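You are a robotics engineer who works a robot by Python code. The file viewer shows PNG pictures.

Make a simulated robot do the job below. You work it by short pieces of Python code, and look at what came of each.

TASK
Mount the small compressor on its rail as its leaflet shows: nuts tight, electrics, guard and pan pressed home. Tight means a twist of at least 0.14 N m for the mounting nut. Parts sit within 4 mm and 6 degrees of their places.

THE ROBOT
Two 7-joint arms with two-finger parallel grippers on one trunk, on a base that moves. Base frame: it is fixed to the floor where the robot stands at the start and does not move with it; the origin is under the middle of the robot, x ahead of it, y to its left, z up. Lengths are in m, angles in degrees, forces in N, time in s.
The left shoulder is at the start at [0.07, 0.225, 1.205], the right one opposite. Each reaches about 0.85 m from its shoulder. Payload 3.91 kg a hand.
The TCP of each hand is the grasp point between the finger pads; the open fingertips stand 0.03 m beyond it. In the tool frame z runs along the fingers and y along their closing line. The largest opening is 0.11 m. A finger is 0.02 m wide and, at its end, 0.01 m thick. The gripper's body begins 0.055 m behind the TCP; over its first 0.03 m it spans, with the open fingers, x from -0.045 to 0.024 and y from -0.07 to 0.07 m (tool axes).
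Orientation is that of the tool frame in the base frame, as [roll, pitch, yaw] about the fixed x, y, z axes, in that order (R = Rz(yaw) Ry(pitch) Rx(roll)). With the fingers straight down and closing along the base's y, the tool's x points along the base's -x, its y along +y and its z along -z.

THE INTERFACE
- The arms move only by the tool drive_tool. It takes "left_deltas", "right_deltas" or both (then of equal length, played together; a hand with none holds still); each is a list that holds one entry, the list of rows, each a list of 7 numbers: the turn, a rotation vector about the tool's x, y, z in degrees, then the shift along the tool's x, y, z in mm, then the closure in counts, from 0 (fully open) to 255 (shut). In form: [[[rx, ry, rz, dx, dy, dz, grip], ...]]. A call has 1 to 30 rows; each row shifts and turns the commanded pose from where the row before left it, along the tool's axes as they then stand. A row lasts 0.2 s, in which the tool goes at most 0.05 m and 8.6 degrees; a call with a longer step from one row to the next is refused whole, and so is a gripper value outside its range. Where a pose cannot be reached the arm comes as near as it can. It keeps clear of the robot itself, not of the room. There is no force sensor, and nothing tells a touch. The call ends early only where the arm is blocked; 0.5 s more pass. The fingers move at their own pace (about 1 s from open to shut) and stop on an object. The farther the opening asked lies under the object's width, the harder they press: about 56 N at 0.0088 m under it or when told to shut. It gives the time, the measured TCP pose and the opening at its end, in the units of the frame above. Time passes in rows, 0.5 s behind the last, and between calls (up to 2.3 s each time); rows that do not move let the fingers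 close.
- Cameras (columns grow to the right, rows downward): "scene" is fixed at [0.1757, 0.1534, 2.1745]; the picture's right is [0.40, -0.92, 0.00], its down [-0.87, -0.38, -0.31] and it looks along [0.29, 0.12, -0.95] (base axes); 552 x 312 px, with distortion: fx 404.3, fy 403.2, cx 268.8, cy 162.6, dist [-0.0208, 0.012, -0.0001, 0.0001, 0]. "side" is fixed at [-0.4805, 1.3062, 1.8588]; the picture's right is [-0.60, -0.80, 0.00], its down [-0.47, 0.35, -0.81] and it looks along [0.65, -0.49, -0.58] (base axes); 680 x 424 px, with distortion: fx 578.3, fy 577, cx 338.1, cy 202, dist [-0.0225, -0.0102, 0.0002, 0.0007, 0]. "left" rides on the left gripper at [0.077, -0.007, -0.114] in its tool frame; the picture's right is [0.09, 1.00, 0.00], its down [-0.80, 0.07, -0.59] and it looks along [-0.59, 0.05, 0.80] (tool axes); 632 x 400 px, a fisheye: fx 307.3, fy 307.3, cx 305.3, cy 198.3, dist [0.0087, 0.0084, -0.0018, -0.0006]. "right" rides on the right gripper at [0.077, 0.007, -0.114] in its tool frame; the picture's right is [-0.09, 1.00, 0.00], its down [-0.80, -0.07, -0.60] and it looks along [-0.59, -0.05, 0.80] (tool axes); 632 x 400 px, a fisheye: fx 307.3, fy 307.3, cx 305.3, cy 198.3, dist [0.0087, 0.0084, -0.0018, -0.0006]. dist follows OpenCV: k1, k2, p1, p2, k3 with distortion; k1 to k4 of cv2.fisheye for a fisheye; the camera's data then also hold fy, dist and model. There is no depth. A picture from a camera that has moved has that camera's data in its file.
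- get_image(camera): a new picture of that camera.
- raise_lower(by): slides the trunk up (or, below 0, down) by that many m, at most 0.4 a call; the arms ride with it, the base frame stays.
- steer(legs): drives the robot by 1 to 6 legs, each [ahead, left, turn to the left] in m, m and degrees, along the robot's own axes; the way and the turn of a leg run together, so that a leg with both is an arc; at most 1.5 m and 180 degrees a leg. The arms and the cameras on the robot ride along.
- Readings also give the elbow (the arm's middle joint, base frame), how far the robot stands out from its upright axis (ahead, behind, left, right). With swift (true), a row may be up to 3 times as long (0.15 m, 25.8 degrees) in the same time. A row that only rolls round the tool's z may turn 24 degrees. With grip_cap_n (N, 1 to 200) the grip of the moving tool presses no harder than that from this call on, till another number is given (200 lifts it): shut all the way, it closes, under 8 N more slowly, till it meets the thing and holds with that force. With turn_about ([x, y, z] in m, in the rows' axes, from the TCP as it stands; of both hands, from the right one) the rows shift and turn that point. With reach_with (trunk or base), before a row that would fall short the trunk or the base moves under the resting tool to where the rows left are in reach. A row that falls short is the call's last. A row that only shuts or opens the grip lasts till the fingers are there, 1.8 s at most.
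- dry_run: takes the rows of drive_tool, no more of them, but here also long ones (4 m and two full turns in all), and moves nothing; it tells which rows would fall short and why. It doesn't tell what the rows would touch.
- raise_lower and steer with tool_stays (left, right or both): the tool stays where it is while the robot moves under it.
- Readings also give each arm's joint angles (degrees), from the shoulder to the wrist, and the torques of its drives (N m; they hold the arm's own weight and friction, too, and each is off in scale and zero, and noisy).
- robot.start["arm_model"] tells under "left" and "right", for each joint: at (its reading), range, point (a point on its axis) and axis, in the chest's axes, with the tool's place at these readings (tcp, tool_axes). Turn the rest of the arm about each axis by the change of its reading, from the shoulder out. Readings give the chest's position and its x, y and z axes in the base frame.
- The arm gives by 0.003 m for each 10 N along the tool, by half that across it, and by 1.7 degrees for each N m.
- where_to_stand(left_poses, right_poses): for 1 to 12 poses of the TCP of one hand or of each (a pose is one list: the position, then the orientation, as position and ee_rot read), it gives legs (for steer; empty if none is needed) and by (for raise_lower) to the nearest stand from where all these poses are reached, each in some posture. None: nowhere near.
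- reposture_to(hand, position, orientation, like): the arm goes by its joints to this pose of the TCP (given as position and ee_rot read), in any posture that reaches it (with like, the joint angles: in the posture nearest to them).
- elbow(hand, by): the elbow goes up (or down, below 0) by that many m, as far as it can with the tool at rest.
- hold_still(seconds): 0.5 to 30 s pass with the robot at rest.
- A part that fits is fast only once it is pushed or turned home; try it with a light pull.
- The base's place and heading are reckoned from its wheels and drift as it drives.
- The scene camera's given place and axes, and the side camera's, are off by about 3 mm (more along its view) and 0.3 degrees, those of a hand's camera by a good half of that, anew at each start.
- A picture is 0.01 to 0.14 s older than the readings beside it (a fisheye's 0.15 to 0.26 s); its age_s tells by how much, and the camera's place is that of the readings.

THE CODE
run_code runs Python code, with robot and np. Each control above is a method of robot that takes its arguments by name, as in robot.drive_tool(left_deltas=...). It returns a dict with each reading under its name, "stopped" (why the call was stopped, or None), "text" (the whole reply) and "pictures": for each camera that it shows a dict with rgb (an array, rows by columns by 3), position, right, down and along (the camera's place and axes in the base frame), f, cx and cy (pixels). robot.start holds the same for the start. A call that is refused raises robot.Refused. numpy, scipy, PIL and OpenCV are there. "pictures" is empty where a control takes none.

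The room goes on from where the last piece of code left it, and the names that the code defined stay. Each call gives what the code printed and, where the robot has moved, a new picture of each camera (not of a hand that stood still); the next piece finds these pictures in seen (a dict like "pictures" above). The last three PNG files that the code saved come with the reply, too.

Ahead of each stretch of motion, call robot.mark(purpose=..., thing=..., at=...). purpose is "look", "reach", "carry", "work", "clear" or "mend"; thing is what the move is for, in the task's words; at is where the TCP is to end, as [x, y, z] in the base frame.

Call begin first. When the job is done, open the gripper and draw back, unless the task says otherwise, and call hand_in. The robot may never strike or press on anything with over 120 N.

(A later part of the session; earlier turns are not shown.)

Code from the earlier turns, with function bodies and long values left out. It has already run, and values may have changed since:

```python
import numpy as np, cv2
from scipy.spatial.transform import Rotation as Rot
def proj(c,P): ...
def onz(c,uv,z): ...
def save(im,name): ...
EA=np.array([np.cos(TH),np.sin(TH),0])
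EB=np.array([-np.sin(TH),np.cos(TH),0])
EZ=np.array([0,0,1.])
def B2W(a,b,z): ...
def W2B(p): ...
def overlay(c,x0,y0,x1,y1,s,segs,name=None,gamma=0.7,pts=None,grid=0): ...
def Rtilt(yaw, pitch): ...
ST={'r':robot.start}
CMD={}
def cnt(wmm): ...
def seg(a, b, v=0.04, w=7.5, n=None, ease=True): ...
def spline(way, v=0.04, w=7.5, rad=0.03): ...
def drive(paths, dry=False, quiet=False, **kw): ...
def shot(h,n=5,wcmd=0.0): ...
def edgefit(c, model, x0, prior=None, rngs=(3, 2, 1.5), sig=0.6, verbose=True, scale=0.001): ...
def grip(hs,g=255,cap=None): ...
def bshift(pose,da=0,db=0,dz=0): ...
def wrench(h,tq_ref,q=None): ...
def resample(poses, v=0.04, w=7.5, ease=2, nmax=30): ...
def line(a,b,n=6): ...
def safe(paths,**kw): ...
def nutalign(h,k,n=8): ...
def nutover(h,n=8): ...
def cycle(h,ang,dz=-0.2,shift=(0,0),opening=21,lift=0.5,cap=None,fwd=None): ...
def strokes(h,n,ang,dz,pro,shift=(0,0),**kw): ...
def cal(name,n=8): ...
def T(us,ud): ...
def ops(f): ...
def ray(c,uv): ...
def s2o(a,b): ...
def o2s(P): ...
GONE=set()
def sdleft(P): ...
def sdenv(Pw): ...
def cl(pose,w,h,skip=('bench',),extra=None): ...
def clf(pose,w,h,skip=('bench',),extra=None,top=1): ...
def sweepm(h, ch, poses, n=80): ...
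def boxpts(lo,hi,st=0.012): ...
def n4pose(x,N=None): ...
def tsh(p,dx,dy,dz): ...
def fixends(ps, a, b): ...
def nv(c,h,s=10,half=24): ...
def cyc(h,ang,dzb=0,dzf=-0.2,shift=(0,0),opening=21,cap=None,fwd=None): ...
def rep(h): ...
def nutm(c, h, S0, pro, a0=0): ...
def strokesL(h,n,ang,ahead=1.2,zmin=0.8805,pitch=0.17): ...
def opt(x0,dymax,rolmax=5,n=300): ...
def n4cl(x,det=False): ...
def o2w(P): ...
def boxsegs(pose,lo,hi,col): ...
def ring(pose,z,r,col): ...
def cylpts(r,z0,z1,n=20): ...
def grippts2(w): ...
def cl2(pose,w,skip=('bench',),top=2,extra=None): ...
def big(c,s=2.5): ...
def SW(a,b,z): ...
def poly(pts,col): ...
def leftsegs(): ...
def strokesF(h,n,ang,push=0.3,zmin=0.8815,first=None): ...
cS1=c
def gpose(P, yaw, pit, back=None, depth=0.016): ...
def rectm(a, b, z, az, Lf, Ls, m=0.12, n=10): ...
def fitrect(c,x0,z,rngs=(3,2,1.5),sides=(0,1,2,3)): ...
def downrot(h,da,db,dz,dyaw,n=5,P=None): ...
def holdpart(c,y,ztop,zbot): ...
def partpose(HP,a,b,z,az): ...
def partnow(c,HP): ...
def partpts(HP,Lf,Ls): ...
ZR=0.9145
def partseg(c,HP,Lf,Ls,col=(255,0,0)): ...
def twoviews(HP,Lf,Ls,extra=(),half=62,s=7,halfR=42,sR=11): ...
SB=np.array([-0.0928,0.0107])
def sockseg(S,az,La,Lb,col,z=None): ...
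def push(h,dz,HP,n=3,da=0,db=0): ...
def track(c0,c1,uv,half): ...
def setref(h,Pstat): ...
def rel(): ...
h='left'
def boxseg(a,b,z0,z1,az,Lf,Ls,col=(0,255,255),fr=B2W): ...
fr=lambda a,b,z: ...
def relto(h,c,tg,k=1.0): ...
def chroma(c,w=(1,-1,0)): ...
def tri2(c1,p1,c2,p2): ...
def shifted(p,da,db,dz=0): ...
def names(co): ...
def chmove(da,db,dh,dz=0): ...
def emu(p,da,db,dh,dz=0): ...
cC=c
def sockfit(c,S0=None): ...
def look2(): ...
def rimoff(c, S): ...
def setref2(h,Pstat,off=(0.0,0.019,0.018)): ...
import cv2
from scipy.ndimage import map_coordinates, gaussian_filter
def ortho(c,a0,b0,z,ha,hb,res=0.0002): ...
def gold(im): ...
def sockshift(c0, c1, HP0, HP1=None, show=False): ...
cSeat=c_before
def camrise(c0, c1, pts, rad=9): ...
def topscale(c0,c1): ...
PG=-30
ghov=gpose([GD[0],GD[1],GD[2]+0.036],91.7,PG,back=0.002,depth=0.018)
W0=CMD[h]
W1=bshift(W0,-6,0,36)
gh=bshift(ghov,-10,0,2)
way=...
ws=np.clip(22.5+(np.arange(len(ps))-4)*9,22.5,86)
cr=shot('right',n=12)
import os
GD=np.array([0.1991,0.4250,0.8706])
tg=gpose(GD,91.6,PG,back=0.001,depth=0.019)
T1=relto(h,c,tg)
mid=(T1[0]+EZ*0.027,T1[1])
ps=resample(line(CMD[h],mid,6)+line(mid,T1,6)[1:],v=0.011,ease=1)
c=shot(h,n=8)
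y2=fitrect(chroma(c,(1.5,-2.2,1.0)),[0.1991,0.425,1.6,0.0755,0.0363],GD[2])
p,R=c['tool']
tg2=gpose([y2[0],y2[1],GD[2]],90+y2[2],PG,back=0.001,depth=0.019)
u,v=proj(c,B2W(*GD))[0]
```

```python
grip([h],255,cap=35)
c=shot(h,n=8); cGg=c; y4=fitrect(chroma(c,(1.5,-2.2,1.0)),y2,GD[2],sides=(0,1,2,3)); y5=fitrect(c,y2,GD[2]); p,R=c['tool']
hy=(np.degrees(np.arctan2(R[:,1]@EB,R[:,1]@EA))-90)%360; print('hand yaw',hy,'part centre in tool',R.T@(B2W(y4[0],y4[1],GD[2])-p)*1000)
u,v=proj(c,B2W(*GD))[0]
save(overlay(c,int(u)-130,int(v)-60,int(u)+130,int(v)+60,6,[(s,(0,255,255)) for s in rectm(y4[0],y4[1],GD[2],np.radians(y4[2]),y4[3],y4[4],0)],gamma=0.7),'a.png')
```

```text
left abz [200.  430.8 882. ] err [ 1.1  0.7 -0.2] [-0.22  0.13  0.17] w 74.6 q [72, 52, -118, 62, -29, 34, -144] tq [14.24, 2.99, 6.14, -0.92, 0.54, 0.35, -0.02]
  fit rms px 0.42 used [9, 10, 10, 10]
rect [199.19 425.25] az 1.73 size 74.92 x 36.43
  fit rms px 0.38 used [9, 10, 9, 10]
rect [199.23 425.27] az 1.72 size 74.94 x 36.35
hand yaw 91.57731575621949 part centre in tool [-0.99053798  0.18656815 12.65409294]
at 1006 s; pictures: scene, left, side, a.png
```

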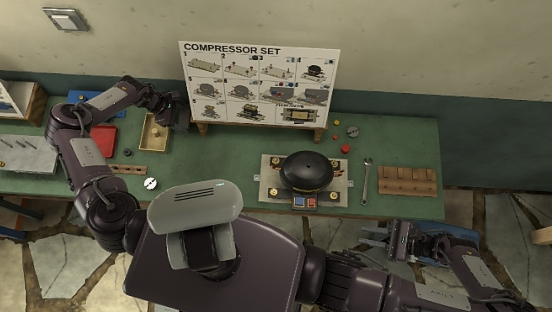

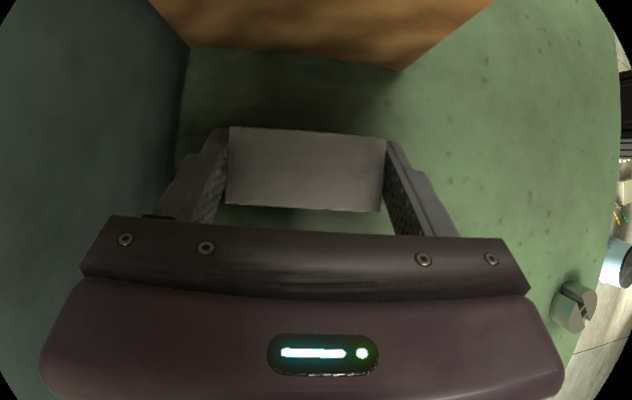

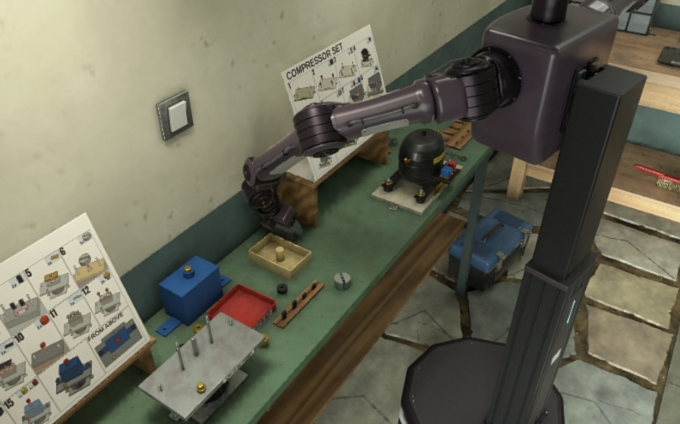

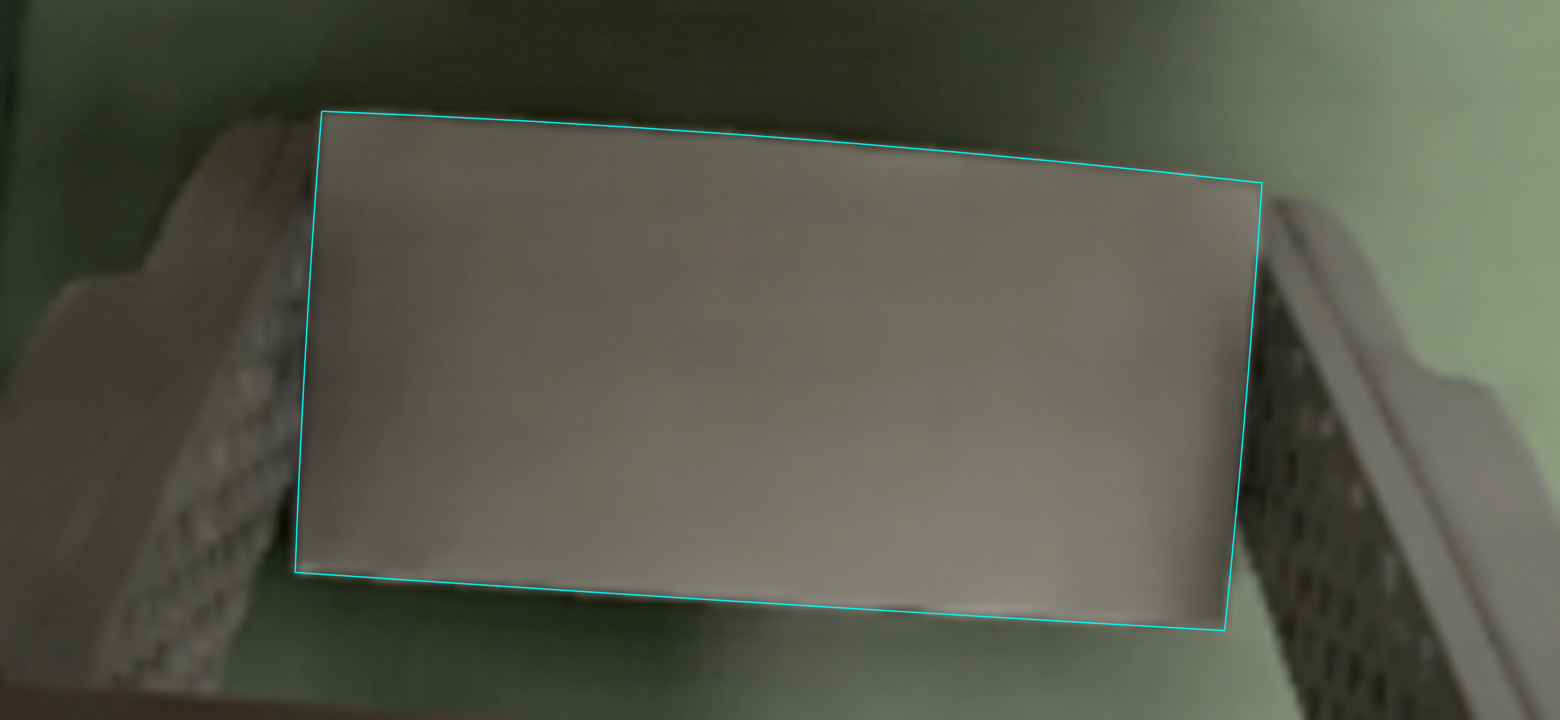

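```python
yq=np.array([y4[0],y4[1],1.65-90]); HG=holdpart(cGg,yq,0.8703,0.8395); GONE.add('guard'); LG=(0.0364,0.0752)
for nm in ('cS1','cSeat','c_before','cA','cB','cR2','c1'):
    cc=globals()[nm]; print(nm,(W2B(np.array(cc['position']))*1000).round(),proj(cc,B2W(-0.094,-0.006,0.9145))[0].round())
def grid(im,a0,b0,ha,hb,res,step=0.01):
    im=np.clip(255*(np.clip(im,0,255)/255)**0.7,0,255).astype(np.uint8).copy()
    for a in np.arange(np.ceil((a0-ha)/step)*step,a0+ha,step):
        i=int(round((a0+ha-a)/res)); cv2.line(im,(0,i),(14,i),(0,255,255),1); cv2.putText(im,'%d'%round(a*1000),(16,i+4),0,0.45,(0,255,255),1)
    for b in np.arange(np.ceil((b0-hb)/step)*step,b0+hb,step):
        j=int(round((b0+hb-b)/res)); cv2.line(im,(j,0),(j,14),(0,255,255),1); cv2.putText(im,'%d'%round(b*1000),(j-10,28),0,0.45,(0,255,255),1)
    return im
ims=[grid(ortho(cc,-0.094,-0.006,z,0.032,0.07,0.0001),-0.094,-0.006,0.032,0.07,0.0001) for cc,z in((cS1,ZR),(cSeat,ZR))]
save(np.vstack(ims),'a.png')
```

```text
cS1 [ -66.  120. 1041.] [494.  91.]
cSeat [-108.  -20. 1084.] [265. 162.]
c_before [-109.  -20. 1085.] [266. 162.]
cA [  62.  109. 1034.] [552.  16.]
cB [  64.  166. 1024.] [518.  56.]
cR2 [-218. -259. 1154.] [373.  94.]
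c1 [-123.   56. 1024.] [119.   8.]
at 1006 s; pictures: a.png
```

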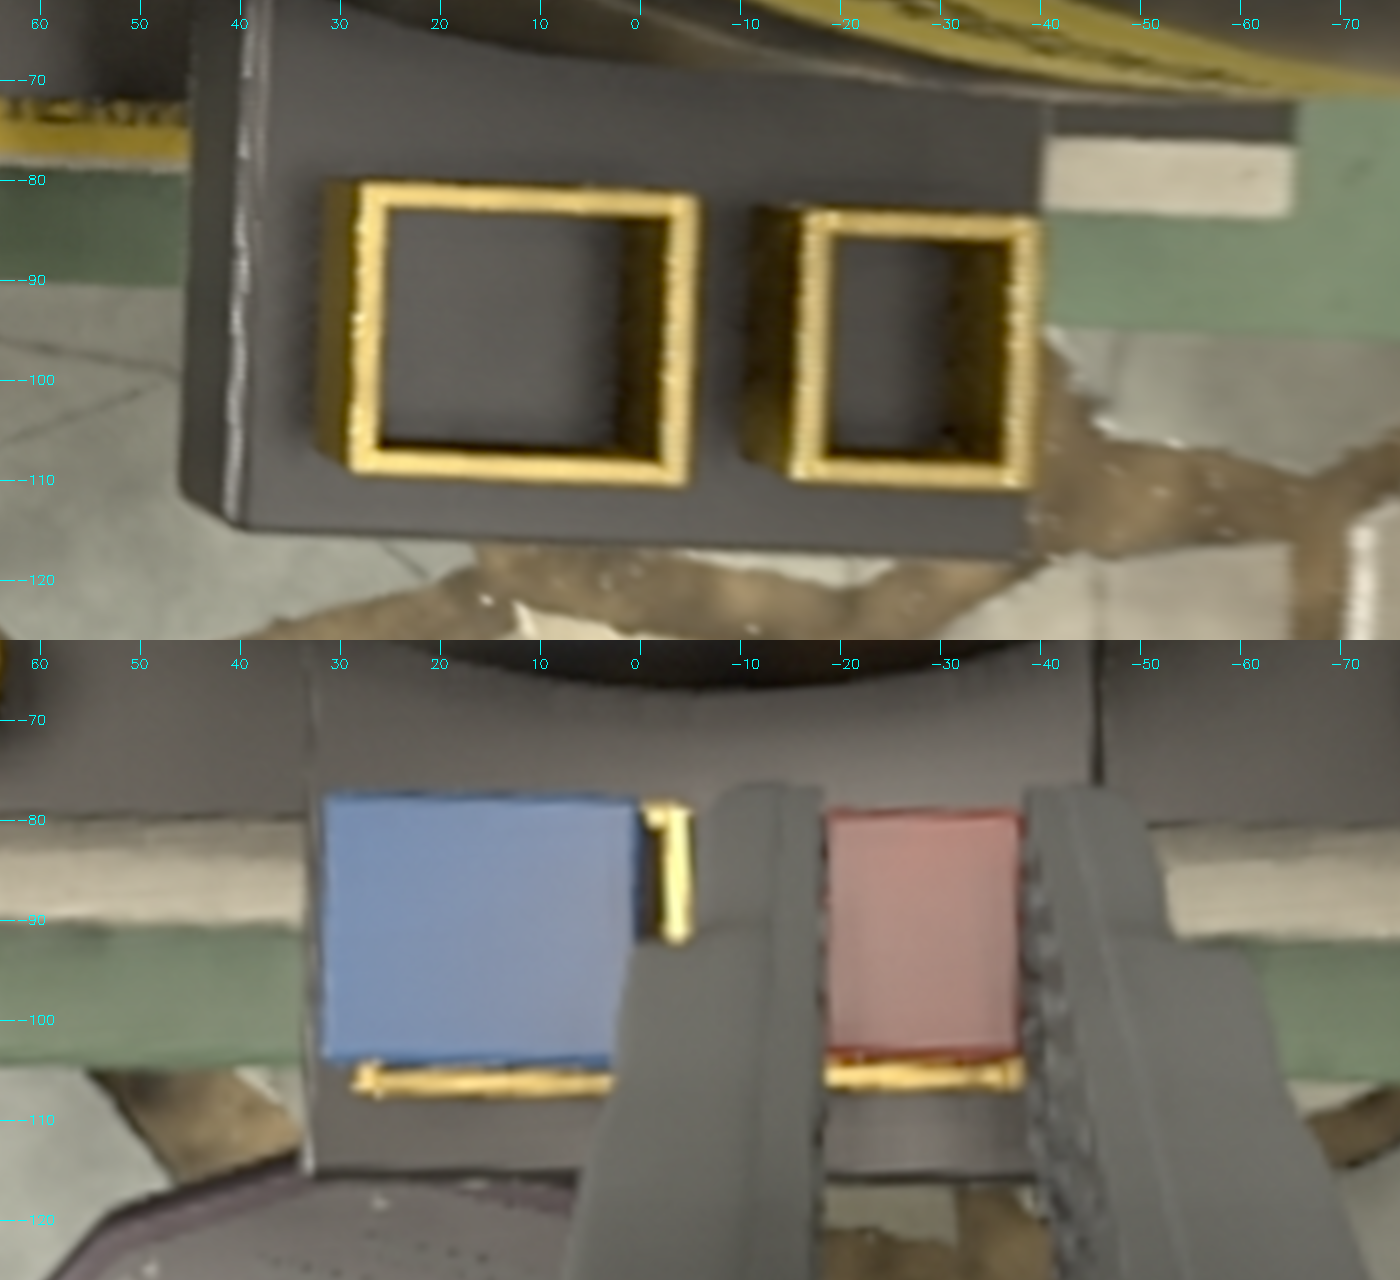

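```python
GT=np.array([-0.0931,-0.0055]); X=partpts(HG,*LG)
tgt=partpose(HG,GT[0]-0.0005,GT[1]-0.0015,0.946,-0.6); W0=CMD[h]
way=[W0,bshift(W0,-4,0,28),bshift(W0,-90,10,62),(B2W(0.0,0.39,0.99),Rtilt(112,-30)),(B2W(-0.10,0.13,1.012),Rtilt(172,-30)),bshift(tgt,-8,6,16),tgt]
ps=spline(way,v=0.036,rad=0.02); ps=[bshift(W0,0,0,5)]+ps[:-1]+seg(ps[-2],tgt,n=2,ease=False); print(len(ps))
for p in ps: print((W2B(p[0]+p[1]@HG['o'])*1000).round(),cl2(p,0.075,top=2,extra=X))
r=drive({h:(ps+[bshift(tgt,0,0,-20),bshift(tgt,0,0,-37),bshift(tgt,0,0,-50)],255)},dry=True,quiet=True)
```

```text
23
[199. 425. 845.] [(20.4, 'wall', 'carr'), (23.3, 'leaflet', 'cam')]
[196. 425. 854.] [(23.0, 'wall', 'carr'), (23.3, 'leaflet', 'cam')]
[175. 427. 876.] [(22.6, 'pan0', 'load'), (25.6, 'leaflet', 'cam')]
[143. 431. 888.] [(24.7, 'pan0', 'load'), (29.9, 'leaflet', 'cam')]
[112. 433. 901.] [(33.0, 'pan0', 'load'), (40.3, 'leaflet', 'cam')]
[ 82. 422. 913.] [(39.5, 'stand', 'tip'), (48.2, 'pan0', 'load')]
[ 53. 409. 925.] [(42.1, 'stand', 'tip'), (58.4, 'leaflet', 'finger')]
[ 25. 395. 938.] [(54.5, 'stand', 'finger'), (67.1, 'leaflet', 'finger')]
[  0. 377. 948.] [(73.7, 'stand', 'finger'), (83.3, 'leaflet', 'finger')]
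[-12. 347. 951.] [(86.6, 'stand', 'finger'), (94.9, 'leaflet', 'finger')]
[-23. 317. 953.] [(99.1, 'stand', 'tip'), (109.1, 'leaflet', 'finger')]
[-35. 285. 956.] [(112.8, 'stand', 'tip'), (123.0, 'leaflet', 'tip')]
[-46. 255. 959.] [(115.9, 'tubes', 'tip'), (127.0, 'stand', 'tip')]
[-58. 225. 961.] [(93.5, 'tubes', 'tip'), (105.9, 'studs', 'load')]
[-70. 194. 964.] [(78.5, 'tubes', 'tip'), (87.5, 'studs', 'load')]
[-81. 163. 966.] [(72.1, 'shell', 'tip'), (73.8, 'tubes', 'load')]
[-92. 133. 969.] [(55.2, 'shell', 'tip'), (75.1, 'tubes', 'load')]
[-96.  99. 968.] [(37.5, 'shell', 'load'), (61.0, 'shelf', 'load')]
[-98.  65. 966.] [(23.8, 'shell', 'load'), (50.2, 'shelf', 'load')]
[-100.   30.  964.] [(19.0, 'shell', 'load'), (48.3, 'shelf', 'load')]
[-98.   0. 956.] [(15.4, 'shell', 'load'), (40.8, 'shelf', 'load')]
[-96.  -3. 951.] [(12.4, 'shell', 'load'), (35.7, 'shelf', 'load')]
[-94.  -7. 946.] [(9.7, 'shell', 'load'), (30.5, 'shelf', 'load')]
dry: every row is in reach
at 1006 s; pictures: scene, side
```

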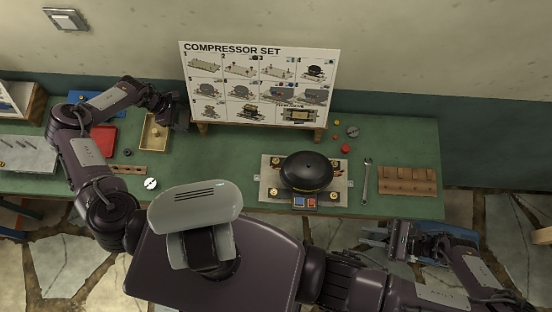

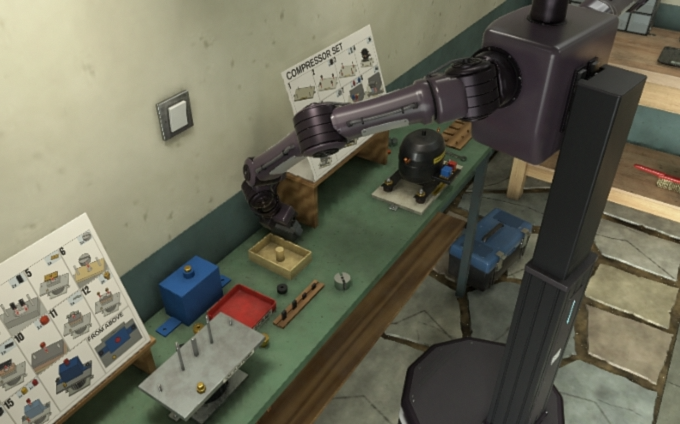

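```python
robot.mark(purpose='carry',thing='guard',at=bshift(tgt,0,0,-36)[0].round(4).tolist())
safe({h:(ps,255)}); tq0=np.array(ST['r'][h+'_joint torques'])
def lookg():
    c=shot(h,n=8); cr=shot('right',n=10); P=partnow(c,HG); print('part',(P[0]*1000).round(2),'az %.2f'%P[1],P[2].round(2),'F',wrench(h,tq0).round(1))
    sg=partseg(c,HG,*LG)+[(s,(0,255,255)) for s in rectm(GT[0],GT[1],0.9095,np.radians(-0.6),LG[0],LG[1],0)]
    u,v=proj(cr,B2W(P[0][0],P[0][1],(P[0][2]+0.92)/2+0.005))[0]; bx=(int(u)-48,int(v)-55,int(u)+48,int(v)+55); save(np.hstack([overlay(cr,*bx,10,[],gamma=0.7),overlay(cr,*bx,10,sg,gamma=0.7)]),'b.png')
    ims=[grid(ortho(cc,-0.08,-0.006,0.9095,0.05,0.125,0.00015),-0.08,-0.006,0.05,0.125,0.00015) for cc in(cSeat,c)]; save(np.vstack(ims),'a.png')
    return c,cr
c,cr=lookg()
```

```text
dry: every row is in reach
left abz [-99.5  -6.1 989.4] err [-0.4  0.6  0.8] [-0.3   0.21  0.22] w 74.6 q [20, -6, -70, 93, -52, -106, -48] tq [6.56, -8.0, 3.21, 8.46, 0.23, -0.57, -0.05]
part [-94.58  -5.44 946.42] az -0.96 [-0.14  0.14] F [0. 0. 0.]
at 1013 s; pictures: scene, left, side, b.png, a.png
```

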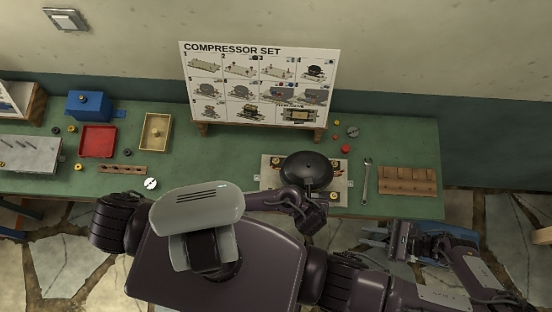

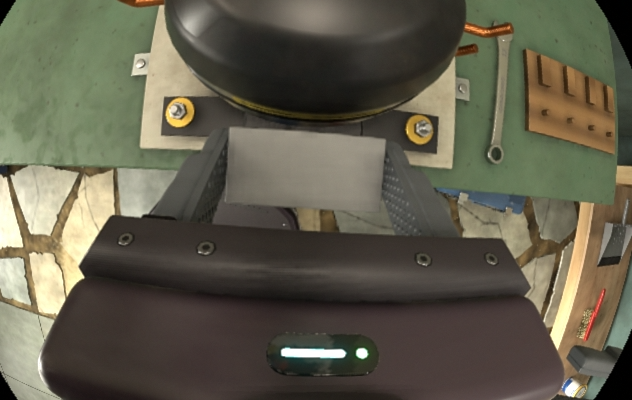

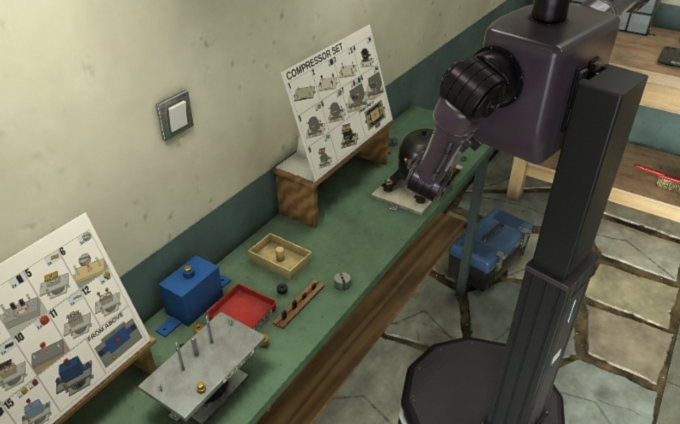

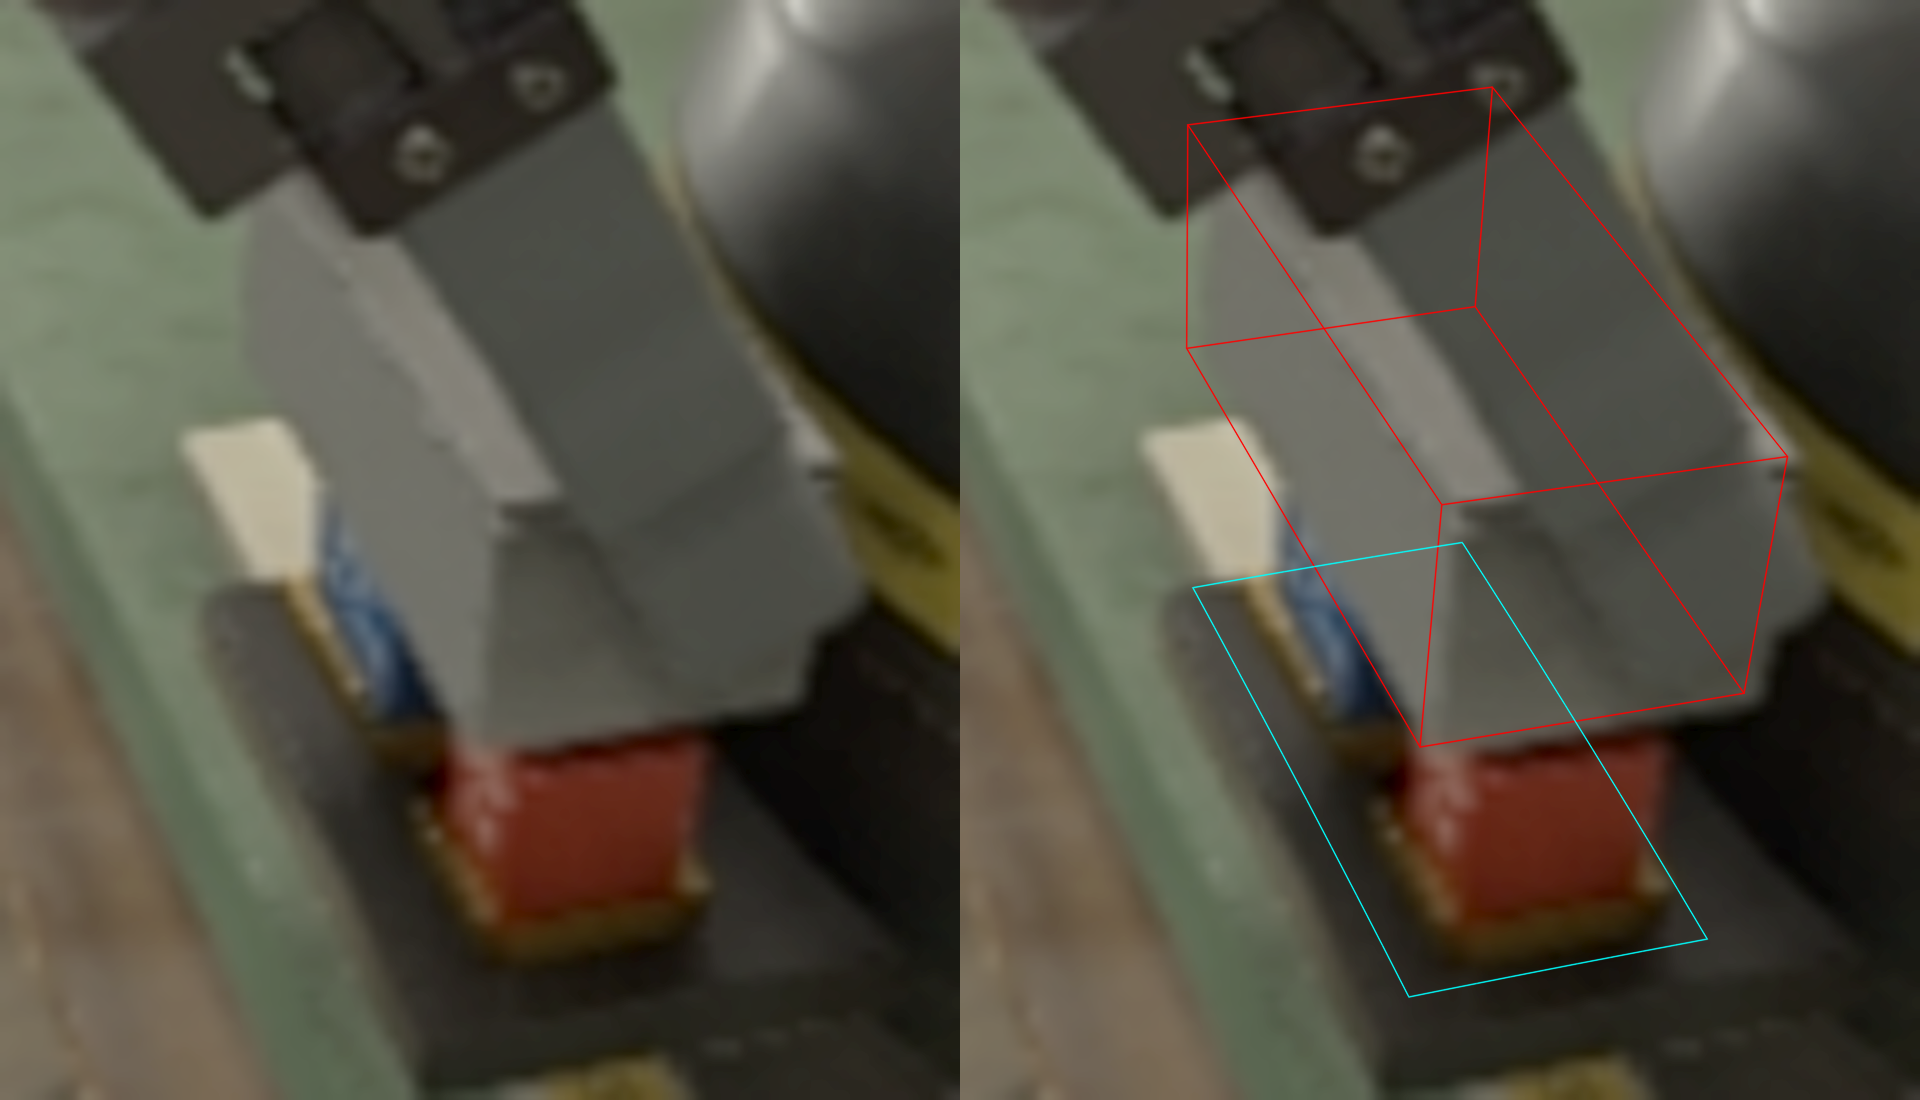

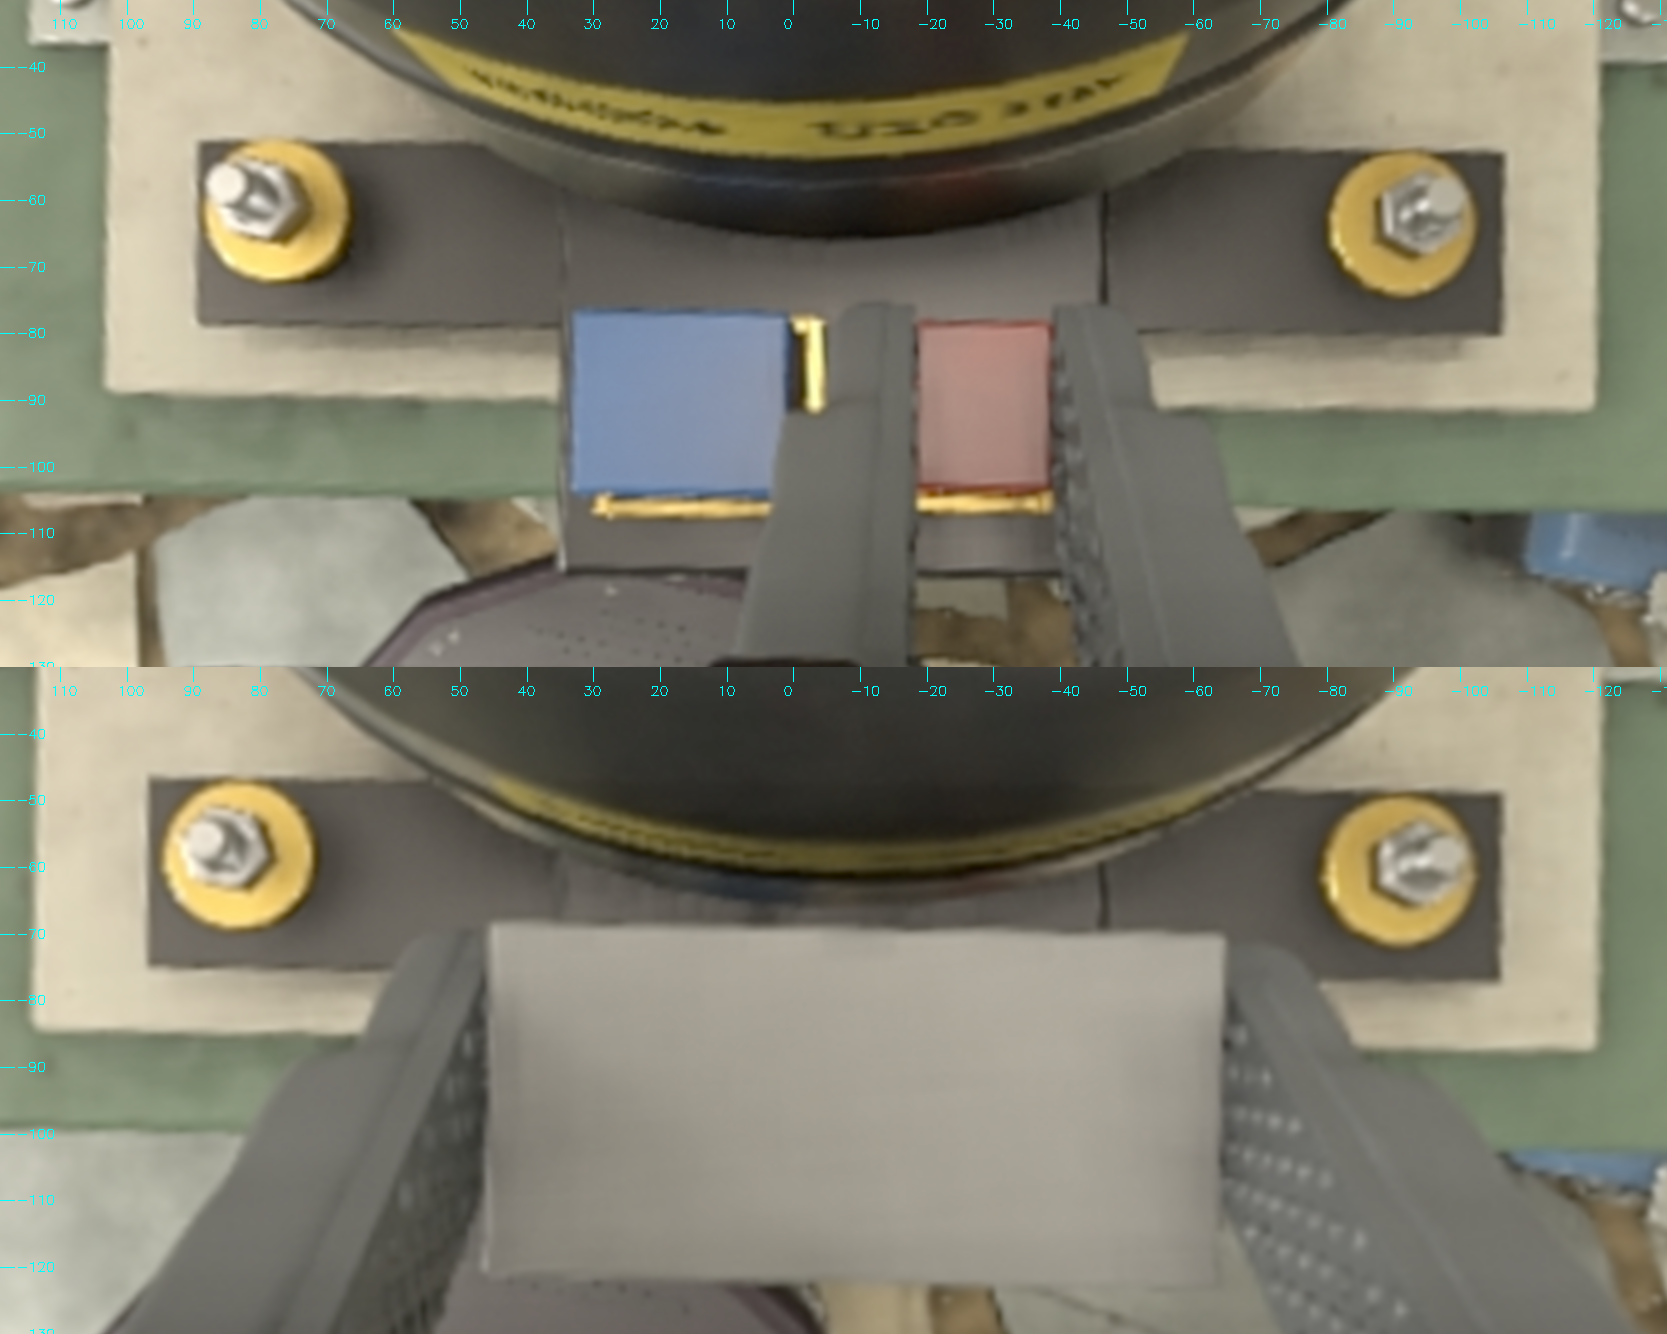

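```python
ZSTR=0.868
def gshift(c0,c1,HP=None,T=None):
    HP=HG if HP is None else HP; T=GT if T is None else T; res=0.0002; m=25; sh=[]
    for b0 in (0.098,-0.112):
        g0=ortho(c0,-0.055,b0,ZSTR,0.026,0.018).mean(2).astype(np.float32); g1=ortho(c1,-0.055,b0,ZSTR,0.026,0.018).mean(2).astype(np.float32)
        # only the bar's outline: dark against the pale rail
        f=lambda g:gaussian_filter(np.clip((g-70)/60,0,1),2).astype(np.float32); mask=np.ones_like(g0[m:-m,m:-m]); 
        A,B=np.meshgrid(-0.055+np.arange(0.026,-0.026,-res),b0+np.arange(0.018,-0.018,-res),indexing='ij'); bc=0.099 if b0>0 else -0.1085
        mask=(np.hypot(A+0.0525,B-bc)>0.0155)[m:-m,m:-m].astype(np.float32)
        r=cv2.matchTemplate(f(g1),f(g0)[m:-m,m:-m],cv2.TM_SQDIFF,mask=mask); i,j=np.unravel_index(r.argmin(),r.shape); sh.append(np.array([-(i-m),-(j-m)])*res)
    sh=np.array(sh); P=partnow(c1,HP); daz=np.degrees(-(sh[0,0]-sh[1,0])/0.23); d=(T+sh.mean(0)-P[0][:2])*1000
    print('   shifts',(sh*1000).round(1).tolist(),'go a %.2f b %.2f turn %.2f, z %.1f'%(d[0],d[1],-0.5+daz-P[1],P[0][2]*1000)); return d
save(np.vstack([grid(ortho(cc,-0.055,-0.006,ZSTR,0.03,0.135,0.00015),-0.055,-0.006,0.03,0.135,0.00015) for cc in(cSeat,c)]),'c.png')
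d=gshift(cSeat,c)
```

```text
shifts [[0.2, -4.8], [-0.4, 0.8]] go a 1.38 b -2.06 turn 0.31, z 946.4
at 1013 s; pictures: c.png
```

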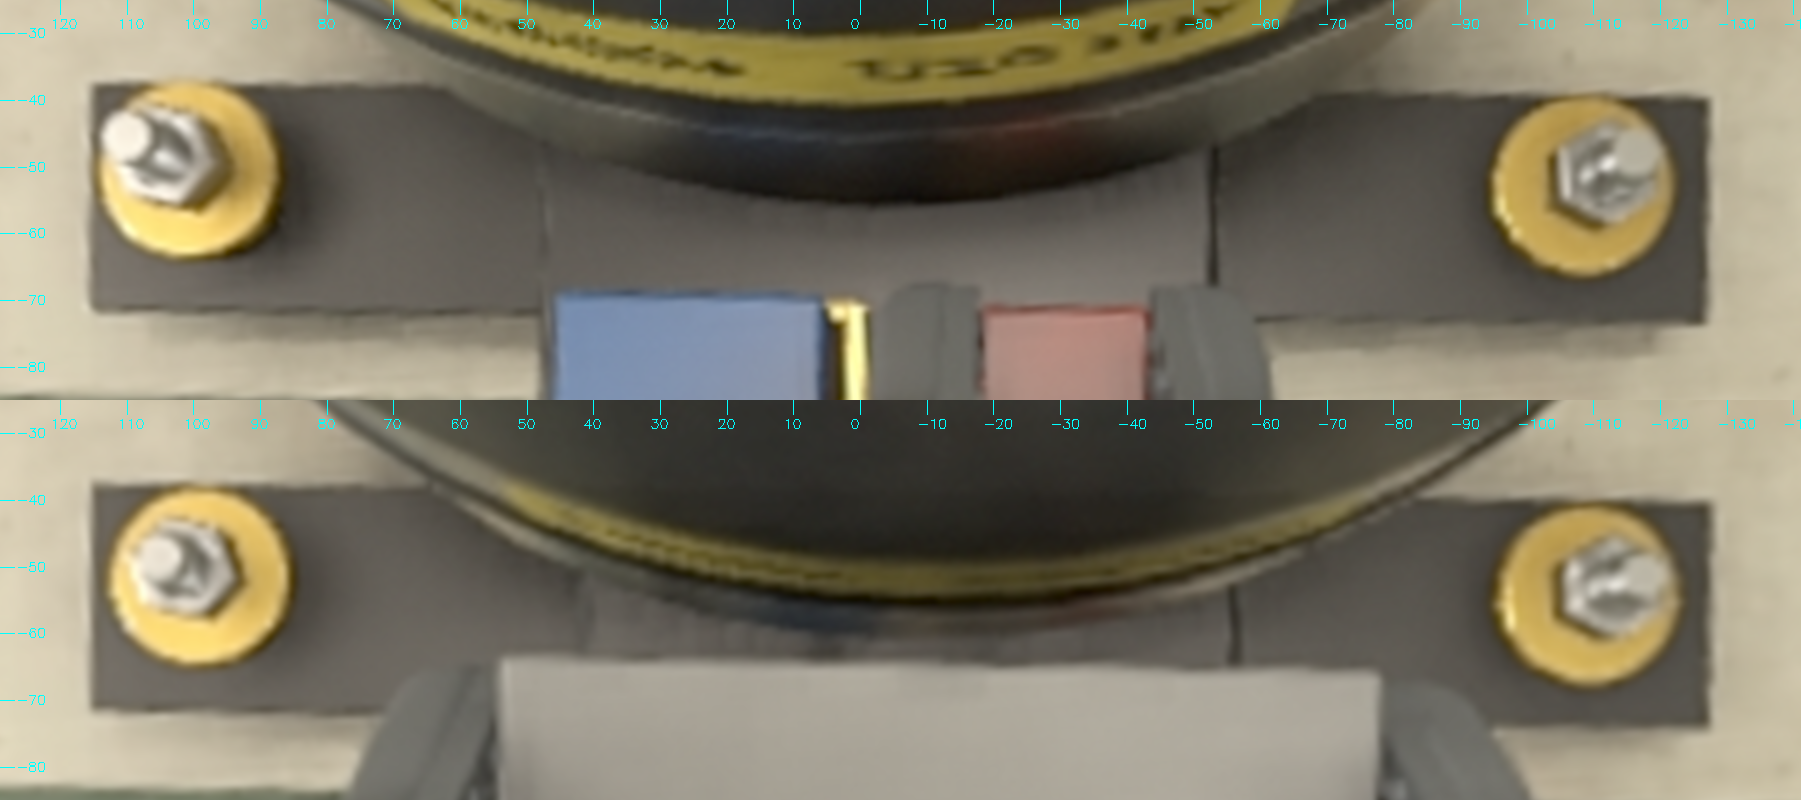

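```python
def barfit(c,z=ZSTR):
    def mdl(y):
        azr=y[2]*5; f=np.cos(azr)*EA+np.sin(azr)*EB; s=np.cross(EZ,f); C=B2W(y[0],y[1],z); u=np.linspace(0,1,8)[:,None]; out=[]
        for sg in(1,-1):
            out.append(C+sg*s*y[4]/2+f*(-0.014+0.010*u)); out.append(C-f*y[3]/2+sg*s*(0.100+0.018*u)); out.append(C+f*y[3]/2+sg*s*(0.080+0.012*u))
        return out
    y=np.array(edgefit(c,mdl,[-0.0557,-0.006,np.radians(-0.5)/5,0.034,0.2424],rngs=(3,2,1.5))); y[2]=np.degrees(y[2]*5); return y
BAR0=barfit(cSeat); print(BAR0)
def gshift(c1,HP=None):
    HP=HG if HP is None else HP; y=barfit(c1); P=partnow(c1,HP); daz=np.radians(y[2]-BAR0[2]); r=GT-BAR0[:2]; T=y[:2]+np.array([r[0]-daz*r[1],r[1]+daz*r[0]]); d=(T-P[0][:2])*1000
    print('   bar',(y[[0,1,3,4]]*1000).round(2),'go a %.2f b %.2f turn %.2f, z %.1f'%(d[0],d[1],y[2]-P[1],P[0][2]*1000)); return d,y[2]-P[1]
d,t=gshift(c)
```

```text
fit rms px 0.21 used [8, 8, 8, 8, 8, 8]
[-0.05557099 -0.00578702 -0.45761659  0.03463791  0.24291272]
  fit rms px 0.2 used [8, 8, 8, 8, 8, 8]
   bar [-55.91  -6.14  34.41 243.09] go a 1.13 b -0.30 turn 0.34, z 946.4
at 1013 s; pictures: none, as the robot has not moved
```

```python
Pg=CMD[h][0]+CMD[h][1]@HG['o']
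ps=downrot(h,d[0],d[1],-28.5,t,n=7,P=Pg)
safe({h:(ps,255)})
c,cr=lookg(); d,t=gshift(c)
```

```text
dry: every row is in reach
left abz [-97.7  -4.7 959.5] err [ 0.3  2.4 -0.6] [ 0.03  0.21 -0.01] w 74.6 q [24, -5, -75, 89, -51, -101, -44] tq [7.56, -8.61, 3.65, 7.85, 0.33, -0.47, -0.04]
part [-92.42  -4.93 917.55] az -0.35 [-0.19 -0.04] F [ 2.8 -4.3 -2.4]
  fit rms px 0.21 used [8, 8, 8, 8, 8, 8]
   bar [-55.09  -5.92  34.34 242.1 ] go a -0.20 b -0.68 turn -0.15, z 917.6
at 1014 s; pictures: scene, left, side, b.png, a.png
```

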